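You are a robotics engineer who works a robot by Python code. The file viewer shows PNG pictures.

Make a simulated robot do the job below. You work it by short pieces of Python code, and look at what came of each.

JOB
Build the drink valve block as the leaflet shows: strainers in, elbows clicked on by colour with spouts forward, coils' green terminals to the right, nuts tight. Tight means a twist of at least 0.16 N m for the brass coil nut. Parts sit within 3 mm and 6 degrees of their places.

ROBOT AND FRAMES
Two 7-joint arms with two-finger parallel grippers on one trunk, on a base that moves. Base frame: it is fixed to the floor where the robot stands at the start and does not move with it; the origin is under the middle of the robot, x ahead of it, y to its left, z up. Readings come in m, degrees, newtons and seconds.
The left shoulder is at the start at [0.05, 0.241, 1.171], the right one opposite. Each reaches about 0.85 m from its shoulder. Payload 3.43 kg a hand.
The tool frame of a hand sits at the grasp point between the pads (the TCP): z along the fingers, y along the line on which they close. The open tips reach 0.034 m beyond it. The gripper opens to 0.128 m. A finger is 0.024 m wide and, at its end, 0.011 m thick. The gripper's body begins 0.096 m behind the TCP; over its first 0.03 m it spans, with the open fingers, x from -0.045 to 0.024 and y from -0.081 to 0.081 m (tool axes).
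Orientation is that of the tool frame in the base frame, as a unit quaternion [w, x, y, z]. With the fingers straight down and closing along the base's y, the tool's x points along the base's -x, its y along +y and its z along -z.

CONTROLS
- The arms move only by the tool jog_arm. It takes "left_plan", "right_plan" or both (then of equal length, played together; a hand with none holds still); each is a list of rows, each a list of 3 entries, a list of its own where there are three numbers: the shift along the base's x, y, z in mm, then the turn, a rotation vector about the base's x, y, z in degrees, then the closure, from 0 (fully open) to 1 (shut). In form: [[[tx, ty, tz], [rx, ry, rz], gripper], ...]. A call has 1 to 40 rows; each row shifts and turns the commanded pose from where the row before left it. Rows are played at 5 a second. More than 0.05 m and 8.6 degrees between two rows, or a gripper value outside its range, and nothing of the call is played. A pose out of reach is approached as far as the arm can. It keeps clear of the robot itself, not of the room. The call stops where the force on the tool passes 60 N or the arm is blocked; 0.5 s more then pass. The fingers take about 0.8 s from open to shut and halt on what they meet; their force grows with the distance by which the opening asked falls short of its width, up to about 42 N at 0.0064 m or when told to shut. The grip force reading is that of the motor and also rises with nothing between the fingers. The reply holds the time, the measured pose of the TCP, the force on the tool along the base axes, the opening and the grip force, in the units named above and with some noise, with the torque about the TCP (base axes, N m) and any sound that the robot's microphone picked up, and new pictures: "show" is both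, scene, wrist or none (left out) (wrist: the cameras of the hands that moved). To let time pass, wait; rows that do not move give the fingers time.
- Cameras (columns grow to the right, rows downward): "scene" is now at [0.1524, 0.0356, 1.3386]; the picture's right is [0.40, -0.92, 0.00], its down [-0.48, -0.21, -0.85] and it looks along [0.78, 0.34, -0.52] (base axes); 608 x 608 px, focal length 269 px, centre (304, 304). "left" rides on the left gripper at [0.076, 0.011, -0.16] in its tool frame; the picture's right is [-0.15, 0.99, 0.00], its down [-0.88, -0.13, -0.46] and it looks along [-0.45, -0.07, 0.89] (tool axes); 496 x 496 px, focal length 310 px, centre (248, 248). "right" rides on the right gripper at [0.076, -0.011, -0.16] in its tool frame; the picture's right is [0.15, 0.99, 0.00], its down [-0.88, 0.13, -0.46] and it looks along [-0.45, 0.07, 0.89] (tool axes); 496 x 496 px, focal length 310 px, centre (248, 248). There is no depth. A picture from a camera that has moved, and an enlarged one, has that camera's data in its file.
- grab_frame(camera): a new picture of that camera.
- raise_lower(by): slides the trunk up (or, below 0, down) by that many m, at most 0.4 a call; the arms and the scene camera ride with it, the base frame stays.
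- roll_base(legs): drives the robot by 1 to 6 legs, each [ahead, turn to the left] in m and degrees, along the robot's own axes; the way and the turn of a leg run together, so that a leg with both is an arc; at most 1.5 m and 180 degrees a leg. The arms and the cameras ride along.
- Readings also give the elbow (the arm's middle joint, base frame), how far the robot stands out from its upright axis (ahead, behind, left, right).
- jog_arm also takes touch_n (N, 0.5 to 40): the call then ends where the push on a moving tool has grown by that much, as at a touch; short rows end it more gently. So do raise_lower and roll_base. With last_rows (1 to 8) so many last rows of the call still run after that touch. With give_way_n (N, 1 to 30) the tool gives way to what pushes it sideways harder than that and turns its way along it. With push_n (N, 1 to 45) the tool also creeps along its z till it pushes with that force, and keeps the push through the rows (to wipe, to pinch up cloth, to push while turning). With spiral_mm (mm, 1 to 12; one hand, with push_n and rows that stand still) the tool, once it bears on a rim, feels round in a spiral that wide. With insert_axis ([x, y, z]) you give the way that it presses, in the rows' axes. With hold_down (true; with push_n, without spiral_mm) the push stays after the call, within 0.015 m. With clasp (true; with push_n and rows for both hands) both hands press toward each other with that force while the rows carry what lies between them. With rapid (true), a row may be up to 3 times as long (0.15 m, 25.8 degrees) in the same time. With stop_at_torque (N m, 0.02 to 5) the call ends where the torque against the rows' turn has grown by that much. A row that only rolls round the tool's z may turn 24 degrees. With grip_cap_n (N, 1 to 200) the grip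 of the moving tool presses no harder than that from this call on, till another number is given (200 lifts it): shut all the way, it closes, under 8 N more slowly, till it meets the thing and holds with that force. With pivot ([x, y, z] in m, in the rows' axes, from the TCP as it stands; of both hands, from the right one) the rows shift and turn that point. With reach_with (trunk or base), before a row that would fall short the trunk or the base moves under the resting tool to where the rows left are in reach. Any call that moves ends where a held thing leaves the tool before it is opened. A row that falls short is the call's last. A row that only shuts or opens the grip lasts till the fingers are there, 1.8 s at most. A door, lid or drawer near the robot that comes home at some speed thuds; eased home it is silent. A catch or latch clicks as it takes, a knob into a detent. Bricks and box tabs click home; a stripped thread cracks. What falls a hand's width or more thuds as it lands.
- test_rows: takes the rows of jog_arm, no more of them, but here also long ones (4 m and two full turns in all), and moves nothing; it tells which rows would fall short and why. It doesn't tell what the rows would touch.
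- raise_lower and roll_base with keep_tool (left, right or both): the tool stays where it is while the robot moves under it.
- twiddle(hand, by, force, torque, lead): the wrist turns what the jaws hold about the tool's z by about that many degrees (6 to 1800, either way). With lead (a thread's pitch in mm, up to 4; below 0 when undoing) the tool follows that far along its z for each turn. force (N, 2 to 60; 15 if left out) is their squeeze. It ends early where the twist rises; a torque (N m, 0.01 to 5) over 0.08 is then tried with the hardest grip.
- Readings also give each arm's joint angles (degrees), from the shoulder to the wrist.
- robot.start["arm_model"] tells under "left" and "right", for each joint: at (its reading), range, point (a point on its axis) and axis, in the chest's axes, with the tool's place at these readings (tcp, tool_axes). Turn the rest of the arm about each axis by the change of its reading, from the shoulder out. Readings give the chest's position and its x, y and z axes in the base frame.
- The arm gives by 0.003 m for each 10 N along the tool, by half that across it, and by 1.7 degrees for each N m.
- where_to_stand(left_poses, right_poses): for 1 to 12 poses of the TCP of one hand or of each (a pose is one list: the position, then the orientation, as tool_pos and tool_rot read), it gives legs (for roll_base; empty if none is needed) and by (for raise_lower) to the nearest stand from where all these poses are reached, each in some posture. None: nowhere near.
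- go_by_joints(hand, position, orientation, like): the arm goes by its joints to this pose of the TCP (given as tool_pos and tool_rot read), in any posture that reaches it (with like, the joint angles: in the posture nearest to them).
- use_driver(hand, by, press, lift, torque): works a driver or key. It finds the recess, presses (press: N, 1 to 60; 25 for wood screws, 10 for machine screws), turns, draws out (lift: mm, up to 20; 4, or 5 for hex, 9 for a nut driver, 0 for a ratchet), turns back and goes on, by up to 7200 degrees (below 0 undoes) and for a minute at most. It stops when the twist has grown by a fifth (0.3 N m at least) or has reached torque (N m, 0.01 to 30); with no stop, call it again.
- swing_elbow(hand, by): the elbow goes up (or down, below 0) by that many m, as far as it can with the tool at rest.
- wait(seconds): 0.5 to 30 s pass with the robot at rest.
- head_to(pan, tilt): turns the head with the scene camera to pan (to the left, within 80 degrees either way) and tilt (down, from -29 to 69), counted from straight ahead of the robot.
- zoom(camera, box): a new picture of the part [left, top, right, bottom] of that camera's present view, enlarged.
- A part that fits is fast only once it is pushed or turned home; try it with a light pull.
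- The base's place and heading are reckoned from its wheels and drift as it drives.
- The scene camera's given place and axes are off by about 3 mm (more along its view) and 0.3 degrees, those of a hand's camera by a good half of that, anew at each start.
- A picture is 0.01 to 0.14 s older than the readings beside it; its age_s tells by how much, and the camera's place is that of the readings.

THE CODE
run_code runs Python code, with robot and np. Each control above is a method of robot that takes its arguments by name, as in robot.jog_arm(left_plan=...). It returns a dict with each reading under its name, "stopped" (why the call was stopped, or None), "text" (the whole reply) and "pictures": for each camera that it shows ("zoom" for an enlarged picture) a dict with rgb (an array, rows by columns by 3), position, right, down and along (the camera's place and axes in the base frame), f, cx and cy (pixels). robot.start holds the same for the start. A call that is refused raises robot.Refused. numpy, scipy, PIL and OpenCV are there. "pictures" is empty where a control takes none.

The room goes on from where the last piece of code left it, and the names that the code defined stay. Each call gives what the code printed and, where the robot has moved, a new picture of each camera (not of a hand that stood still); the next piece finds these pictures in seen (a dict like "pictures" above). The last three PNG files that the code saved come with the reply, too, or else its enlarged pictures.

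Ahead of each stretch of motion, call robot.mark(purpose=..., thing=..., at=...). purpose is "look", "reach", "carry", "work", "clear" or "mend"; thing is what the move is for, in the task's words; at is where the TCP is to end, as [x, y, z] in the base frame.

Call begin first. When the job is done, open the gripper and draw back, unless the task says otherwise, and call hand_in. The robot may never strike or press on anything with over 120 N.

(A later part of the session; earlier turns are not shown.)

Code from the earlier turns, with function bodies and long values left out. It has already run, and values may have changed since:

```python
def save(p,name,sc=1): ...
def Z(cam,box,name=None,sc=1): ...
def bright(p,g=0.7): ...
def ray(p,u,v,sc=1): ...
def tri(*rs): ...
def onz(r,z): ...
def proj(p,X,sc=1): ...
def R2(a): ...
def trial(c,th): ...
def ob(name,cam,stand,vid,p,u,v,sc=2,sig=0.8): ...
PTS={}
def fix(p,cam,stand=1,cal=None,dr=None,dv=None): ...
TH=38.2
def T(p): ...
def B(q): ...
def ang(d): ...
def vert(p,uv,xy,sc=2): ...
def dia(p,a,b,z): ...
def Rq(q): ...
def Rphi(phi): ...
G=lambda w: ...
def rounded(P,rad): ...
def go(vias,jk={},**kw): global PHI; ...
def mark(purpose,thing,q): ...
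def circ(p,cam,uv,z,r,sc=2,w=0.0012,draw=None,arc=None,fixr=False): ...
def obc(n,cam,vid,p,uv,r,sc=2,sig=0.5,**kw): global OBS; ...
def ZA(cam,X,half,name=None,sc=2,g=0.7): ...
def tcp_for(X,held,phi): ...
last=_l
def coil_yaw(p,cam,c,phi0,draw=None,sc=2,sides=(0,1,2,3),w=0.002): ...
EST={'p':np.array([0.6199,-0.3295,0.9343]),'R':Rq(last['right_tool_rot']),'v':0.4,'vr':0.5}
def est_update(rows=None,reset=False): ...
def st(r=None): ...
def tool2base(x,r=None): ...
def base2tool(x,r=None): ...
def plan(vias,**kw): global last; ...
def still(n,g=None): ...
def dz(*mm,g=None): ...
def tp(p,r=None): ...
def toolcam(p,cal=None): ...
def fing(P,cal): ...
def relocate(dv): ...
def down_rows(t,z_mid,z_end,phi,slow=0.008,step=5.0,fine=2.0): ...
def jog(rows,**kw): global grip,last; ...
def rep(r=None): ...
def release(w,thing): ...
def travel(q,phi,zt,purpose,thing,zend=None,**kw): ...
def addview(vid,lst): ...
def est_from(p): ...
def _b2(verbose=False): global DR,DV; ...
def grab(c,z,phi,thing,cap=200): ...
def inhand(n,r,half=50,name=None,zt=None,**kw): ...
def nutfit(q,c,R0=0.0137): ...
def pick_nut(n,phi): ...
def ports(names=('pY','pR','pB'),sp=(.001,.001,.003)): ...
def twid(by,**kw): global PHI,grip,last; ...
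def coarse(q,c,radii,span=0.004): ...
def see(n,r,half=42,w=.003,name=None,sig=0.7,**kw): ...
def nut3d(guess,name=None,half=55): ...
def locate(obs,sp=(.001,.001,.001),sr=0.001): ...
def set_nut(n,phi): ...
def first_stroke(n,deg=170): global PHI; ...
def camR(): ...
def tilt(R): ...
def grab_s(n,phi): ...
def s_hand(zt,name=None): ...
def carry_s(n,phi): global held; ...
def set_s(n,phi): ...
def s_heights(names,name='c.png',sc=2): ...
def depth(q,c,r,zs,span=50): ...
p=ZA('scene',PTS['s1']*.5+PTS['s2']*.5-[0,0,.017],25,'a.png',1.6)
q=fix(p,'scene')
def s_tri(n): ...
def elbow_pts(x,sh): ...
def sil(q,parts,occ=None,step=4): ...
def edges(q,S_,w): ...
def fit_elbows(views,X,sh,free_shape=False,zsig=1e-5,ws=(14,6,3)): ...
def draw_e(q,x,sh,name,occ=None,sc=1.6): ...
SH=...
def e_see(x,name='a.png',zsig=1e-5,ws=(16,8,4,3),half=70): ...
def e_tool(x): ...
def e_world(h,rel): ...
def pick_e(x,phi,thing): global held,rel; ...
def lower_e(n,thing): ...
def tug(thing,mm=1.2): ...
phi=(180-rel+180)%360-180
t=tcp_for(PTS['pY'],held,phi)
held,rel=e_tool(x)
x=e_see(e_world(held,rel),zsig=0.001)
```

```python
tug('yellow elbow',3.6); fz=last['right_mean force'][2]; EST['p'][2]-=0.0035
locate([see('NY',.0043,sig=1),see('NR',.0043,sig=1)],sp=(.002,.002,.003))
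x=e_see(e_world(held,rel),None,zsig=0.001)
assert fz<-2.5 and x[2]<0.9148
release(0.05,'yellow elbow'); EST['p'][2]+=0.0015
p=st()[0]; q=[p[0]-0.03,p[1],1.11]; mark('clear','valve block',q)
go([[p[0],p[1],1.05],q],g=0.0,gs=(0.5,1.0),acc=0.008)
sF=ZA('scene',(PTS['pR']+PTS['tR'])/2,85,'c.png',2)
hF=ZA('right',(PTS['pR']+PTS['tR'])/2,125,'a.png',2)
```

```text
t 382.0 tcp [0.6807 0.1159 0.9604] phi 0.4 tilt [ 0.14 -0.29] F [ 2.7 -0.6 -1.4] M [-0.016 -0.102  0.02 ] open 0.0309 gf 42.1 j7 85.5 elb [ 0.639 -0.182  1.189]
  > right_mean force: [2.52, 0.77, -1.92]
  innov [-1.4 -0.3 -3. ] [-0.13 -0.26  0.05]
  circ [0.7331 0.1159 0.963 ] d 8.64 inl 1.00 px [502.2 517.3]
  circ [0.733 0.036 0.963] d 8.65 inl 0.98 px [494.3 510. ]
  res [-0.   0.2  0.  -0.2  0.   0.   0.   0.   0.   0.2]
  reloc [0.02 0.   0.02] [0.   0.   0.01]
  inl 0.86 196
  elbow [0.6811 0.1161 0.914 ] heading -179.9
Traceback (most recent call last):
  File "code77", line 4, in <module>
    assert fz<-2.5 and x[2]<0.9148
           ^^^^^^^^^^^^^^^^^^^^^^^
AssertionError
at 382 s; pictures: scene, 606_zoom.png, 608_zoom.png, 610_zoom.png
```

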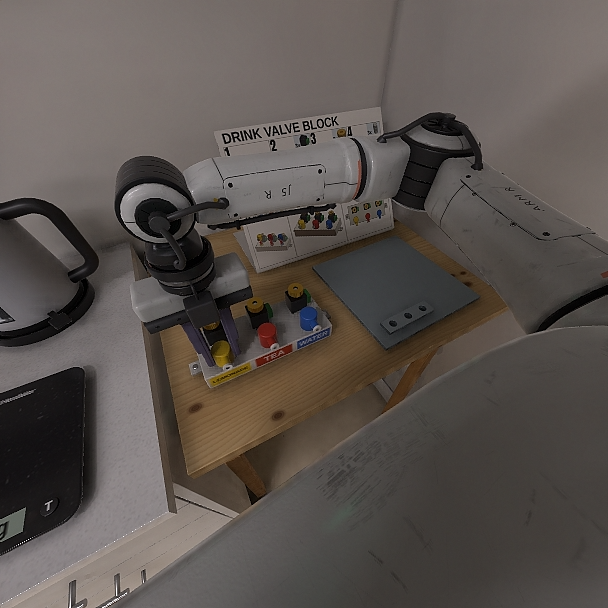

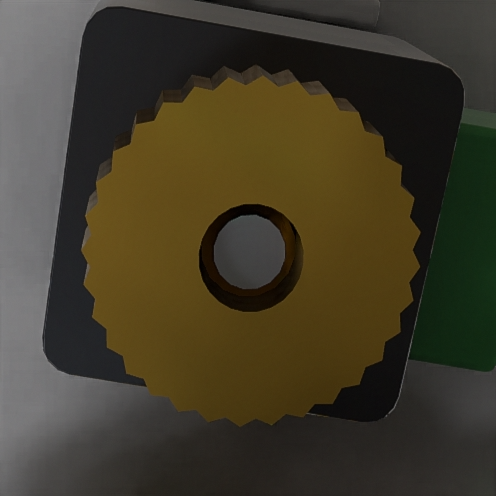

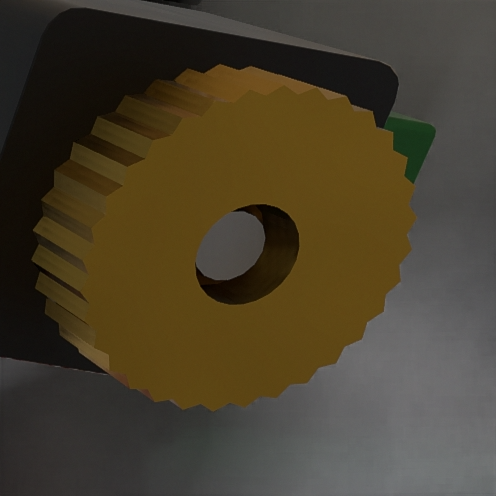

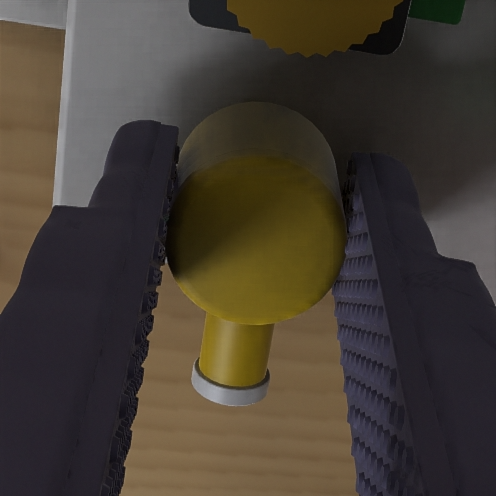

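```python
tug('yellow elbow',1.2); fz=last['right_mean force'][2]; EST['p'][2]-=0.0012
assert fz<-3
release(0.05,'yellow elbow'); EST['p'][2]+=0.002
p=st()[0]; q=[p[0]-0.03,p[1],1.11]; mark('clear','valve block',q)
go([[p[0],p[1],1.05],q],g=0.0,gs=(0.55,1.0),acc=0.008)
sF=ZA('scene',(PTS['pR']+PTS['tR'])/2,85,'c.png',2)
hF=ZA('right',(PTS['pR']+PTS['tR'])/2,125,'a.png',2)
```

```text
t 382.7 tcp [0.6807 0.1159 0.9604] phi 0.4 tilt [ 0.14 -0.29] F [ 2.8 -0.4 -4.3] M [ 0.021 -0.119  0.01 ] open 0.0309 gf 42.0 j7 85.6 elb [ 0.639 -0.182  1.189]
  > right_mean force: [2.8, 0.76, -3.93]
  innov [-1.3 -0.3 -0.6] [-0.12 -0.24  0.04]
t 383.9 tcp [0.6807 0.1159 0.9604] phi 0.4 tilt [ 0.03 -0.25] F [0.4 0.6 0.5] M [ 0.002 -0.014  0.   ] open 0.0498 gf 0.1 j7 85.4 elb [ 0.639 -0.182  1.189]
  > right_mean force: [0.52, -0.07, 0.25]
  innov [-1.3 -0.3  0.7] [-0.15 -0.12  0.03]
t 386.2 tcp [0.6508 0.1161 1.11  ] phi 0.2 tilt [0.07 0.22] F [ 0.9 -0.7  0.6] M [-0.048 -0.013  0.   ] open 0.1279 gf 0.0 j7 88.0 elb [ 0.622 -0.174  1.276]
  innov [-1.1 -0.   0. ] [0.22 0.08 0.08]
at 386 s; pictures: scene, right, c.png, a.png
```

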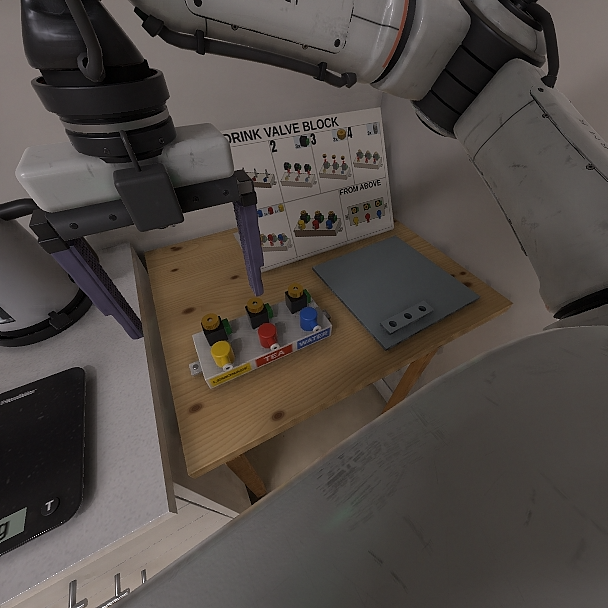

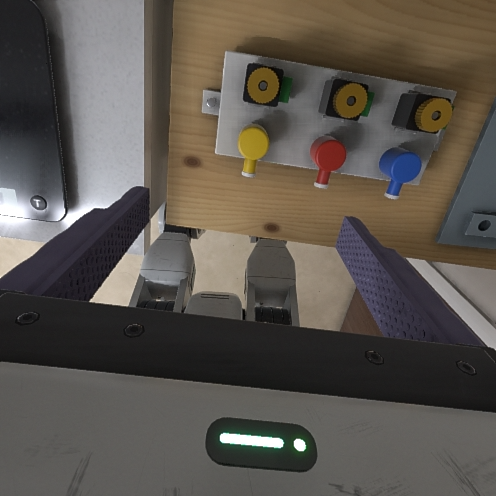

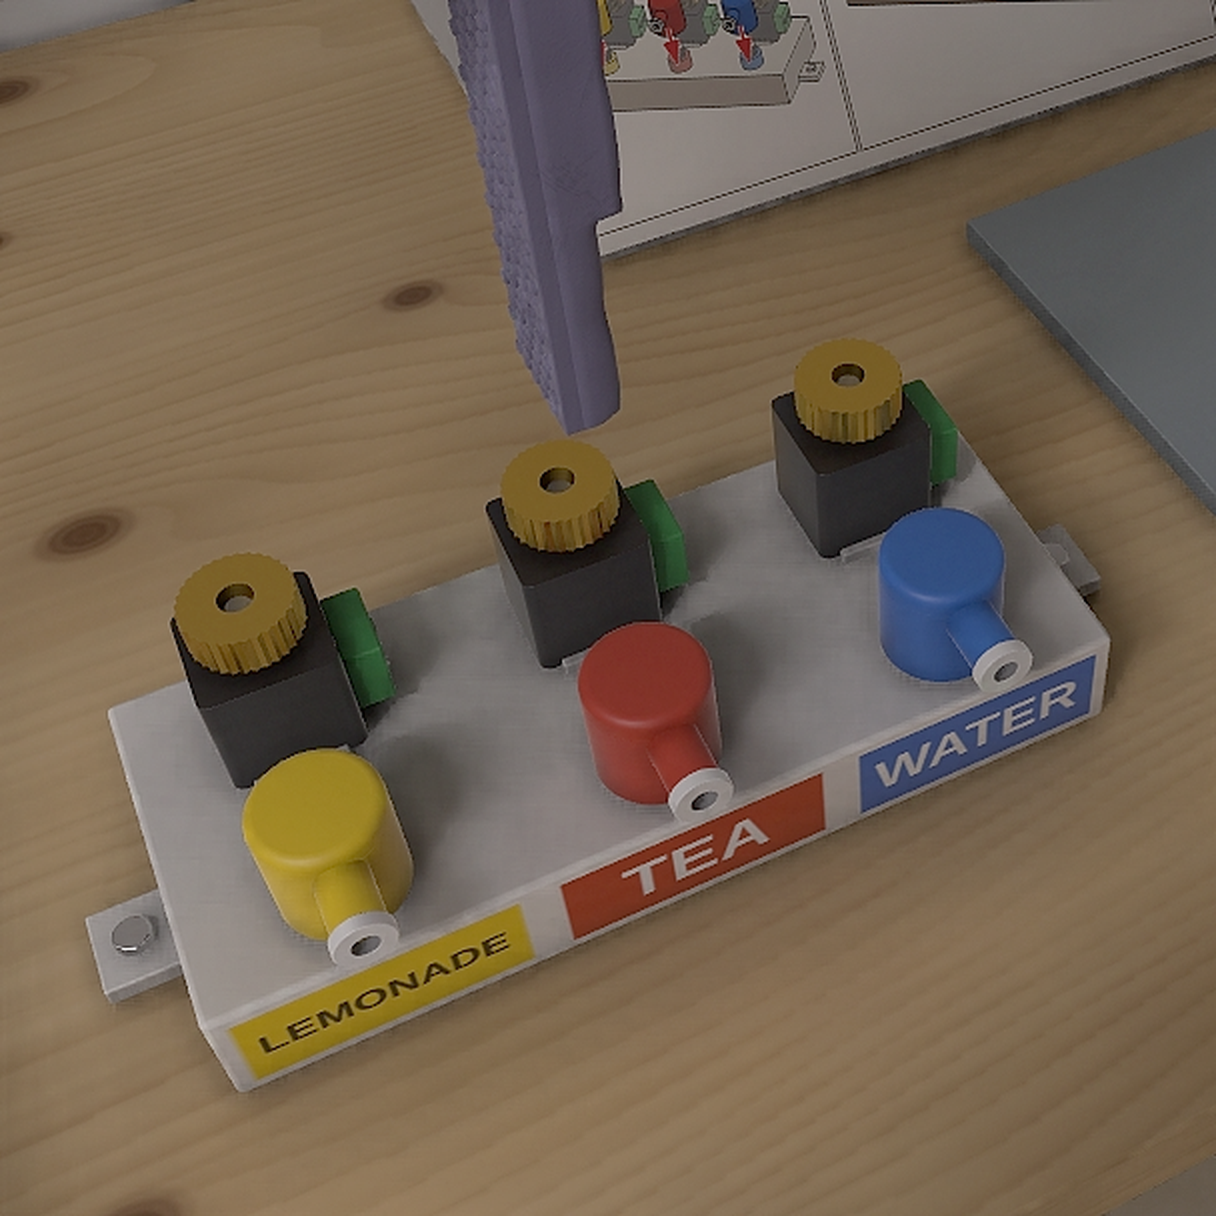

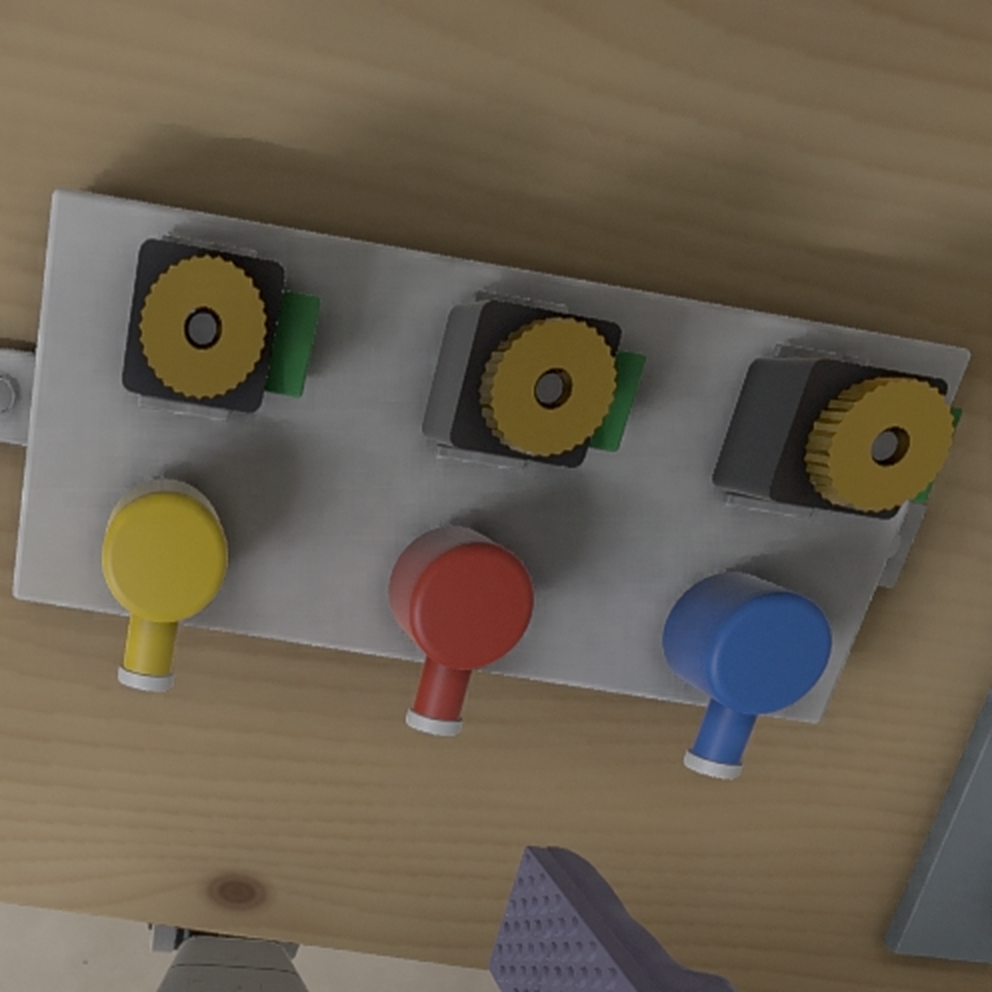

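```python
locate([see(n,.0043,sig=1) for n in('NY','NR','NB')],sp=(.002,.002,.003))
qs=fix(sF,'scene')
for n in 'YRB':
    print(n,'port',T(PTS['p'+n]))
    p=ZA('right',PTS['p'+n],42); fit_elbows([(0,fix(p,'right'),None),(0,qs,None)],[np.r_[PTS['p'+n][:2],0.9138,np.radians(180+TH)]],SH,zsig=0.005,ws=(10,5,3))
    cpos=np.r_[PTS['t'+n][:2],0.947]; p=ZA('right',cpos,42); coil_yaw(p,'right',cpos,90,w=.0012)
save(bright(robot.grab_frame(camera='left')['pictures']['left']),'a.png')
```

```text
circ [0.7329 0.1141 0.963 ] d 8.57 inl 1.00 px [498.4 517.1]
  circ [0.7329 0.0341 0.963 ] d 8.63 inl 1.00 px [501.8 519.4]
  circ [ 0.7329 -0.046   0.963 ] d 8.65 inl 0.94 px [489.3 514.7]
  res [-0.  -0.2  0.  -0.  -0.1  0.3 -0.5  0.7 -0.1  0.1  0.1 -0.3]
  reloc [ 0.16  1.77 -0.43] [ 0.01  0.   -0.02]
Y port [0.681  0.1161 0.9253]
  inl 0.82 279
  elbow [0.681  0.1158 0.9138] heading 179.9
  yaw [(89.6, 16.5, 1.0), (90.8, 15.94, 0.92), (90.4, 17.35, 0.62), (89.5, 16.09, 1.0)]
R port [0.6809 0.0362 0.9253]
  inl 0.76 280
  elbow [0.6809 0.0357 0.9131] heading -179.7
  yaw [(89.6, 16.76, 1.0), (89.8, 15.9, 0.82), (89.6, 17.22, 0.28), (89.5, 15.91, 1.0)]
B port [ 0.6809 -0.0438  0.9253]
  inl 0.9 291
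  elbow [ 0.6809 -0.0441  0.9139] heading -179.9
  yaw [(90.3, 16.4, 1.0), (90.4, 15.8, 1.0), (92.7, 15.81, 0.3), (90.1, 16.05, 1.0)]
at 386 s; pictures: a.png
```

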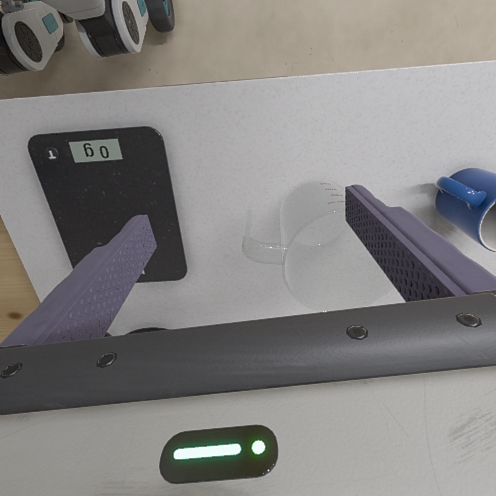

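Request:
hand_in()

```text
Handed in.
```

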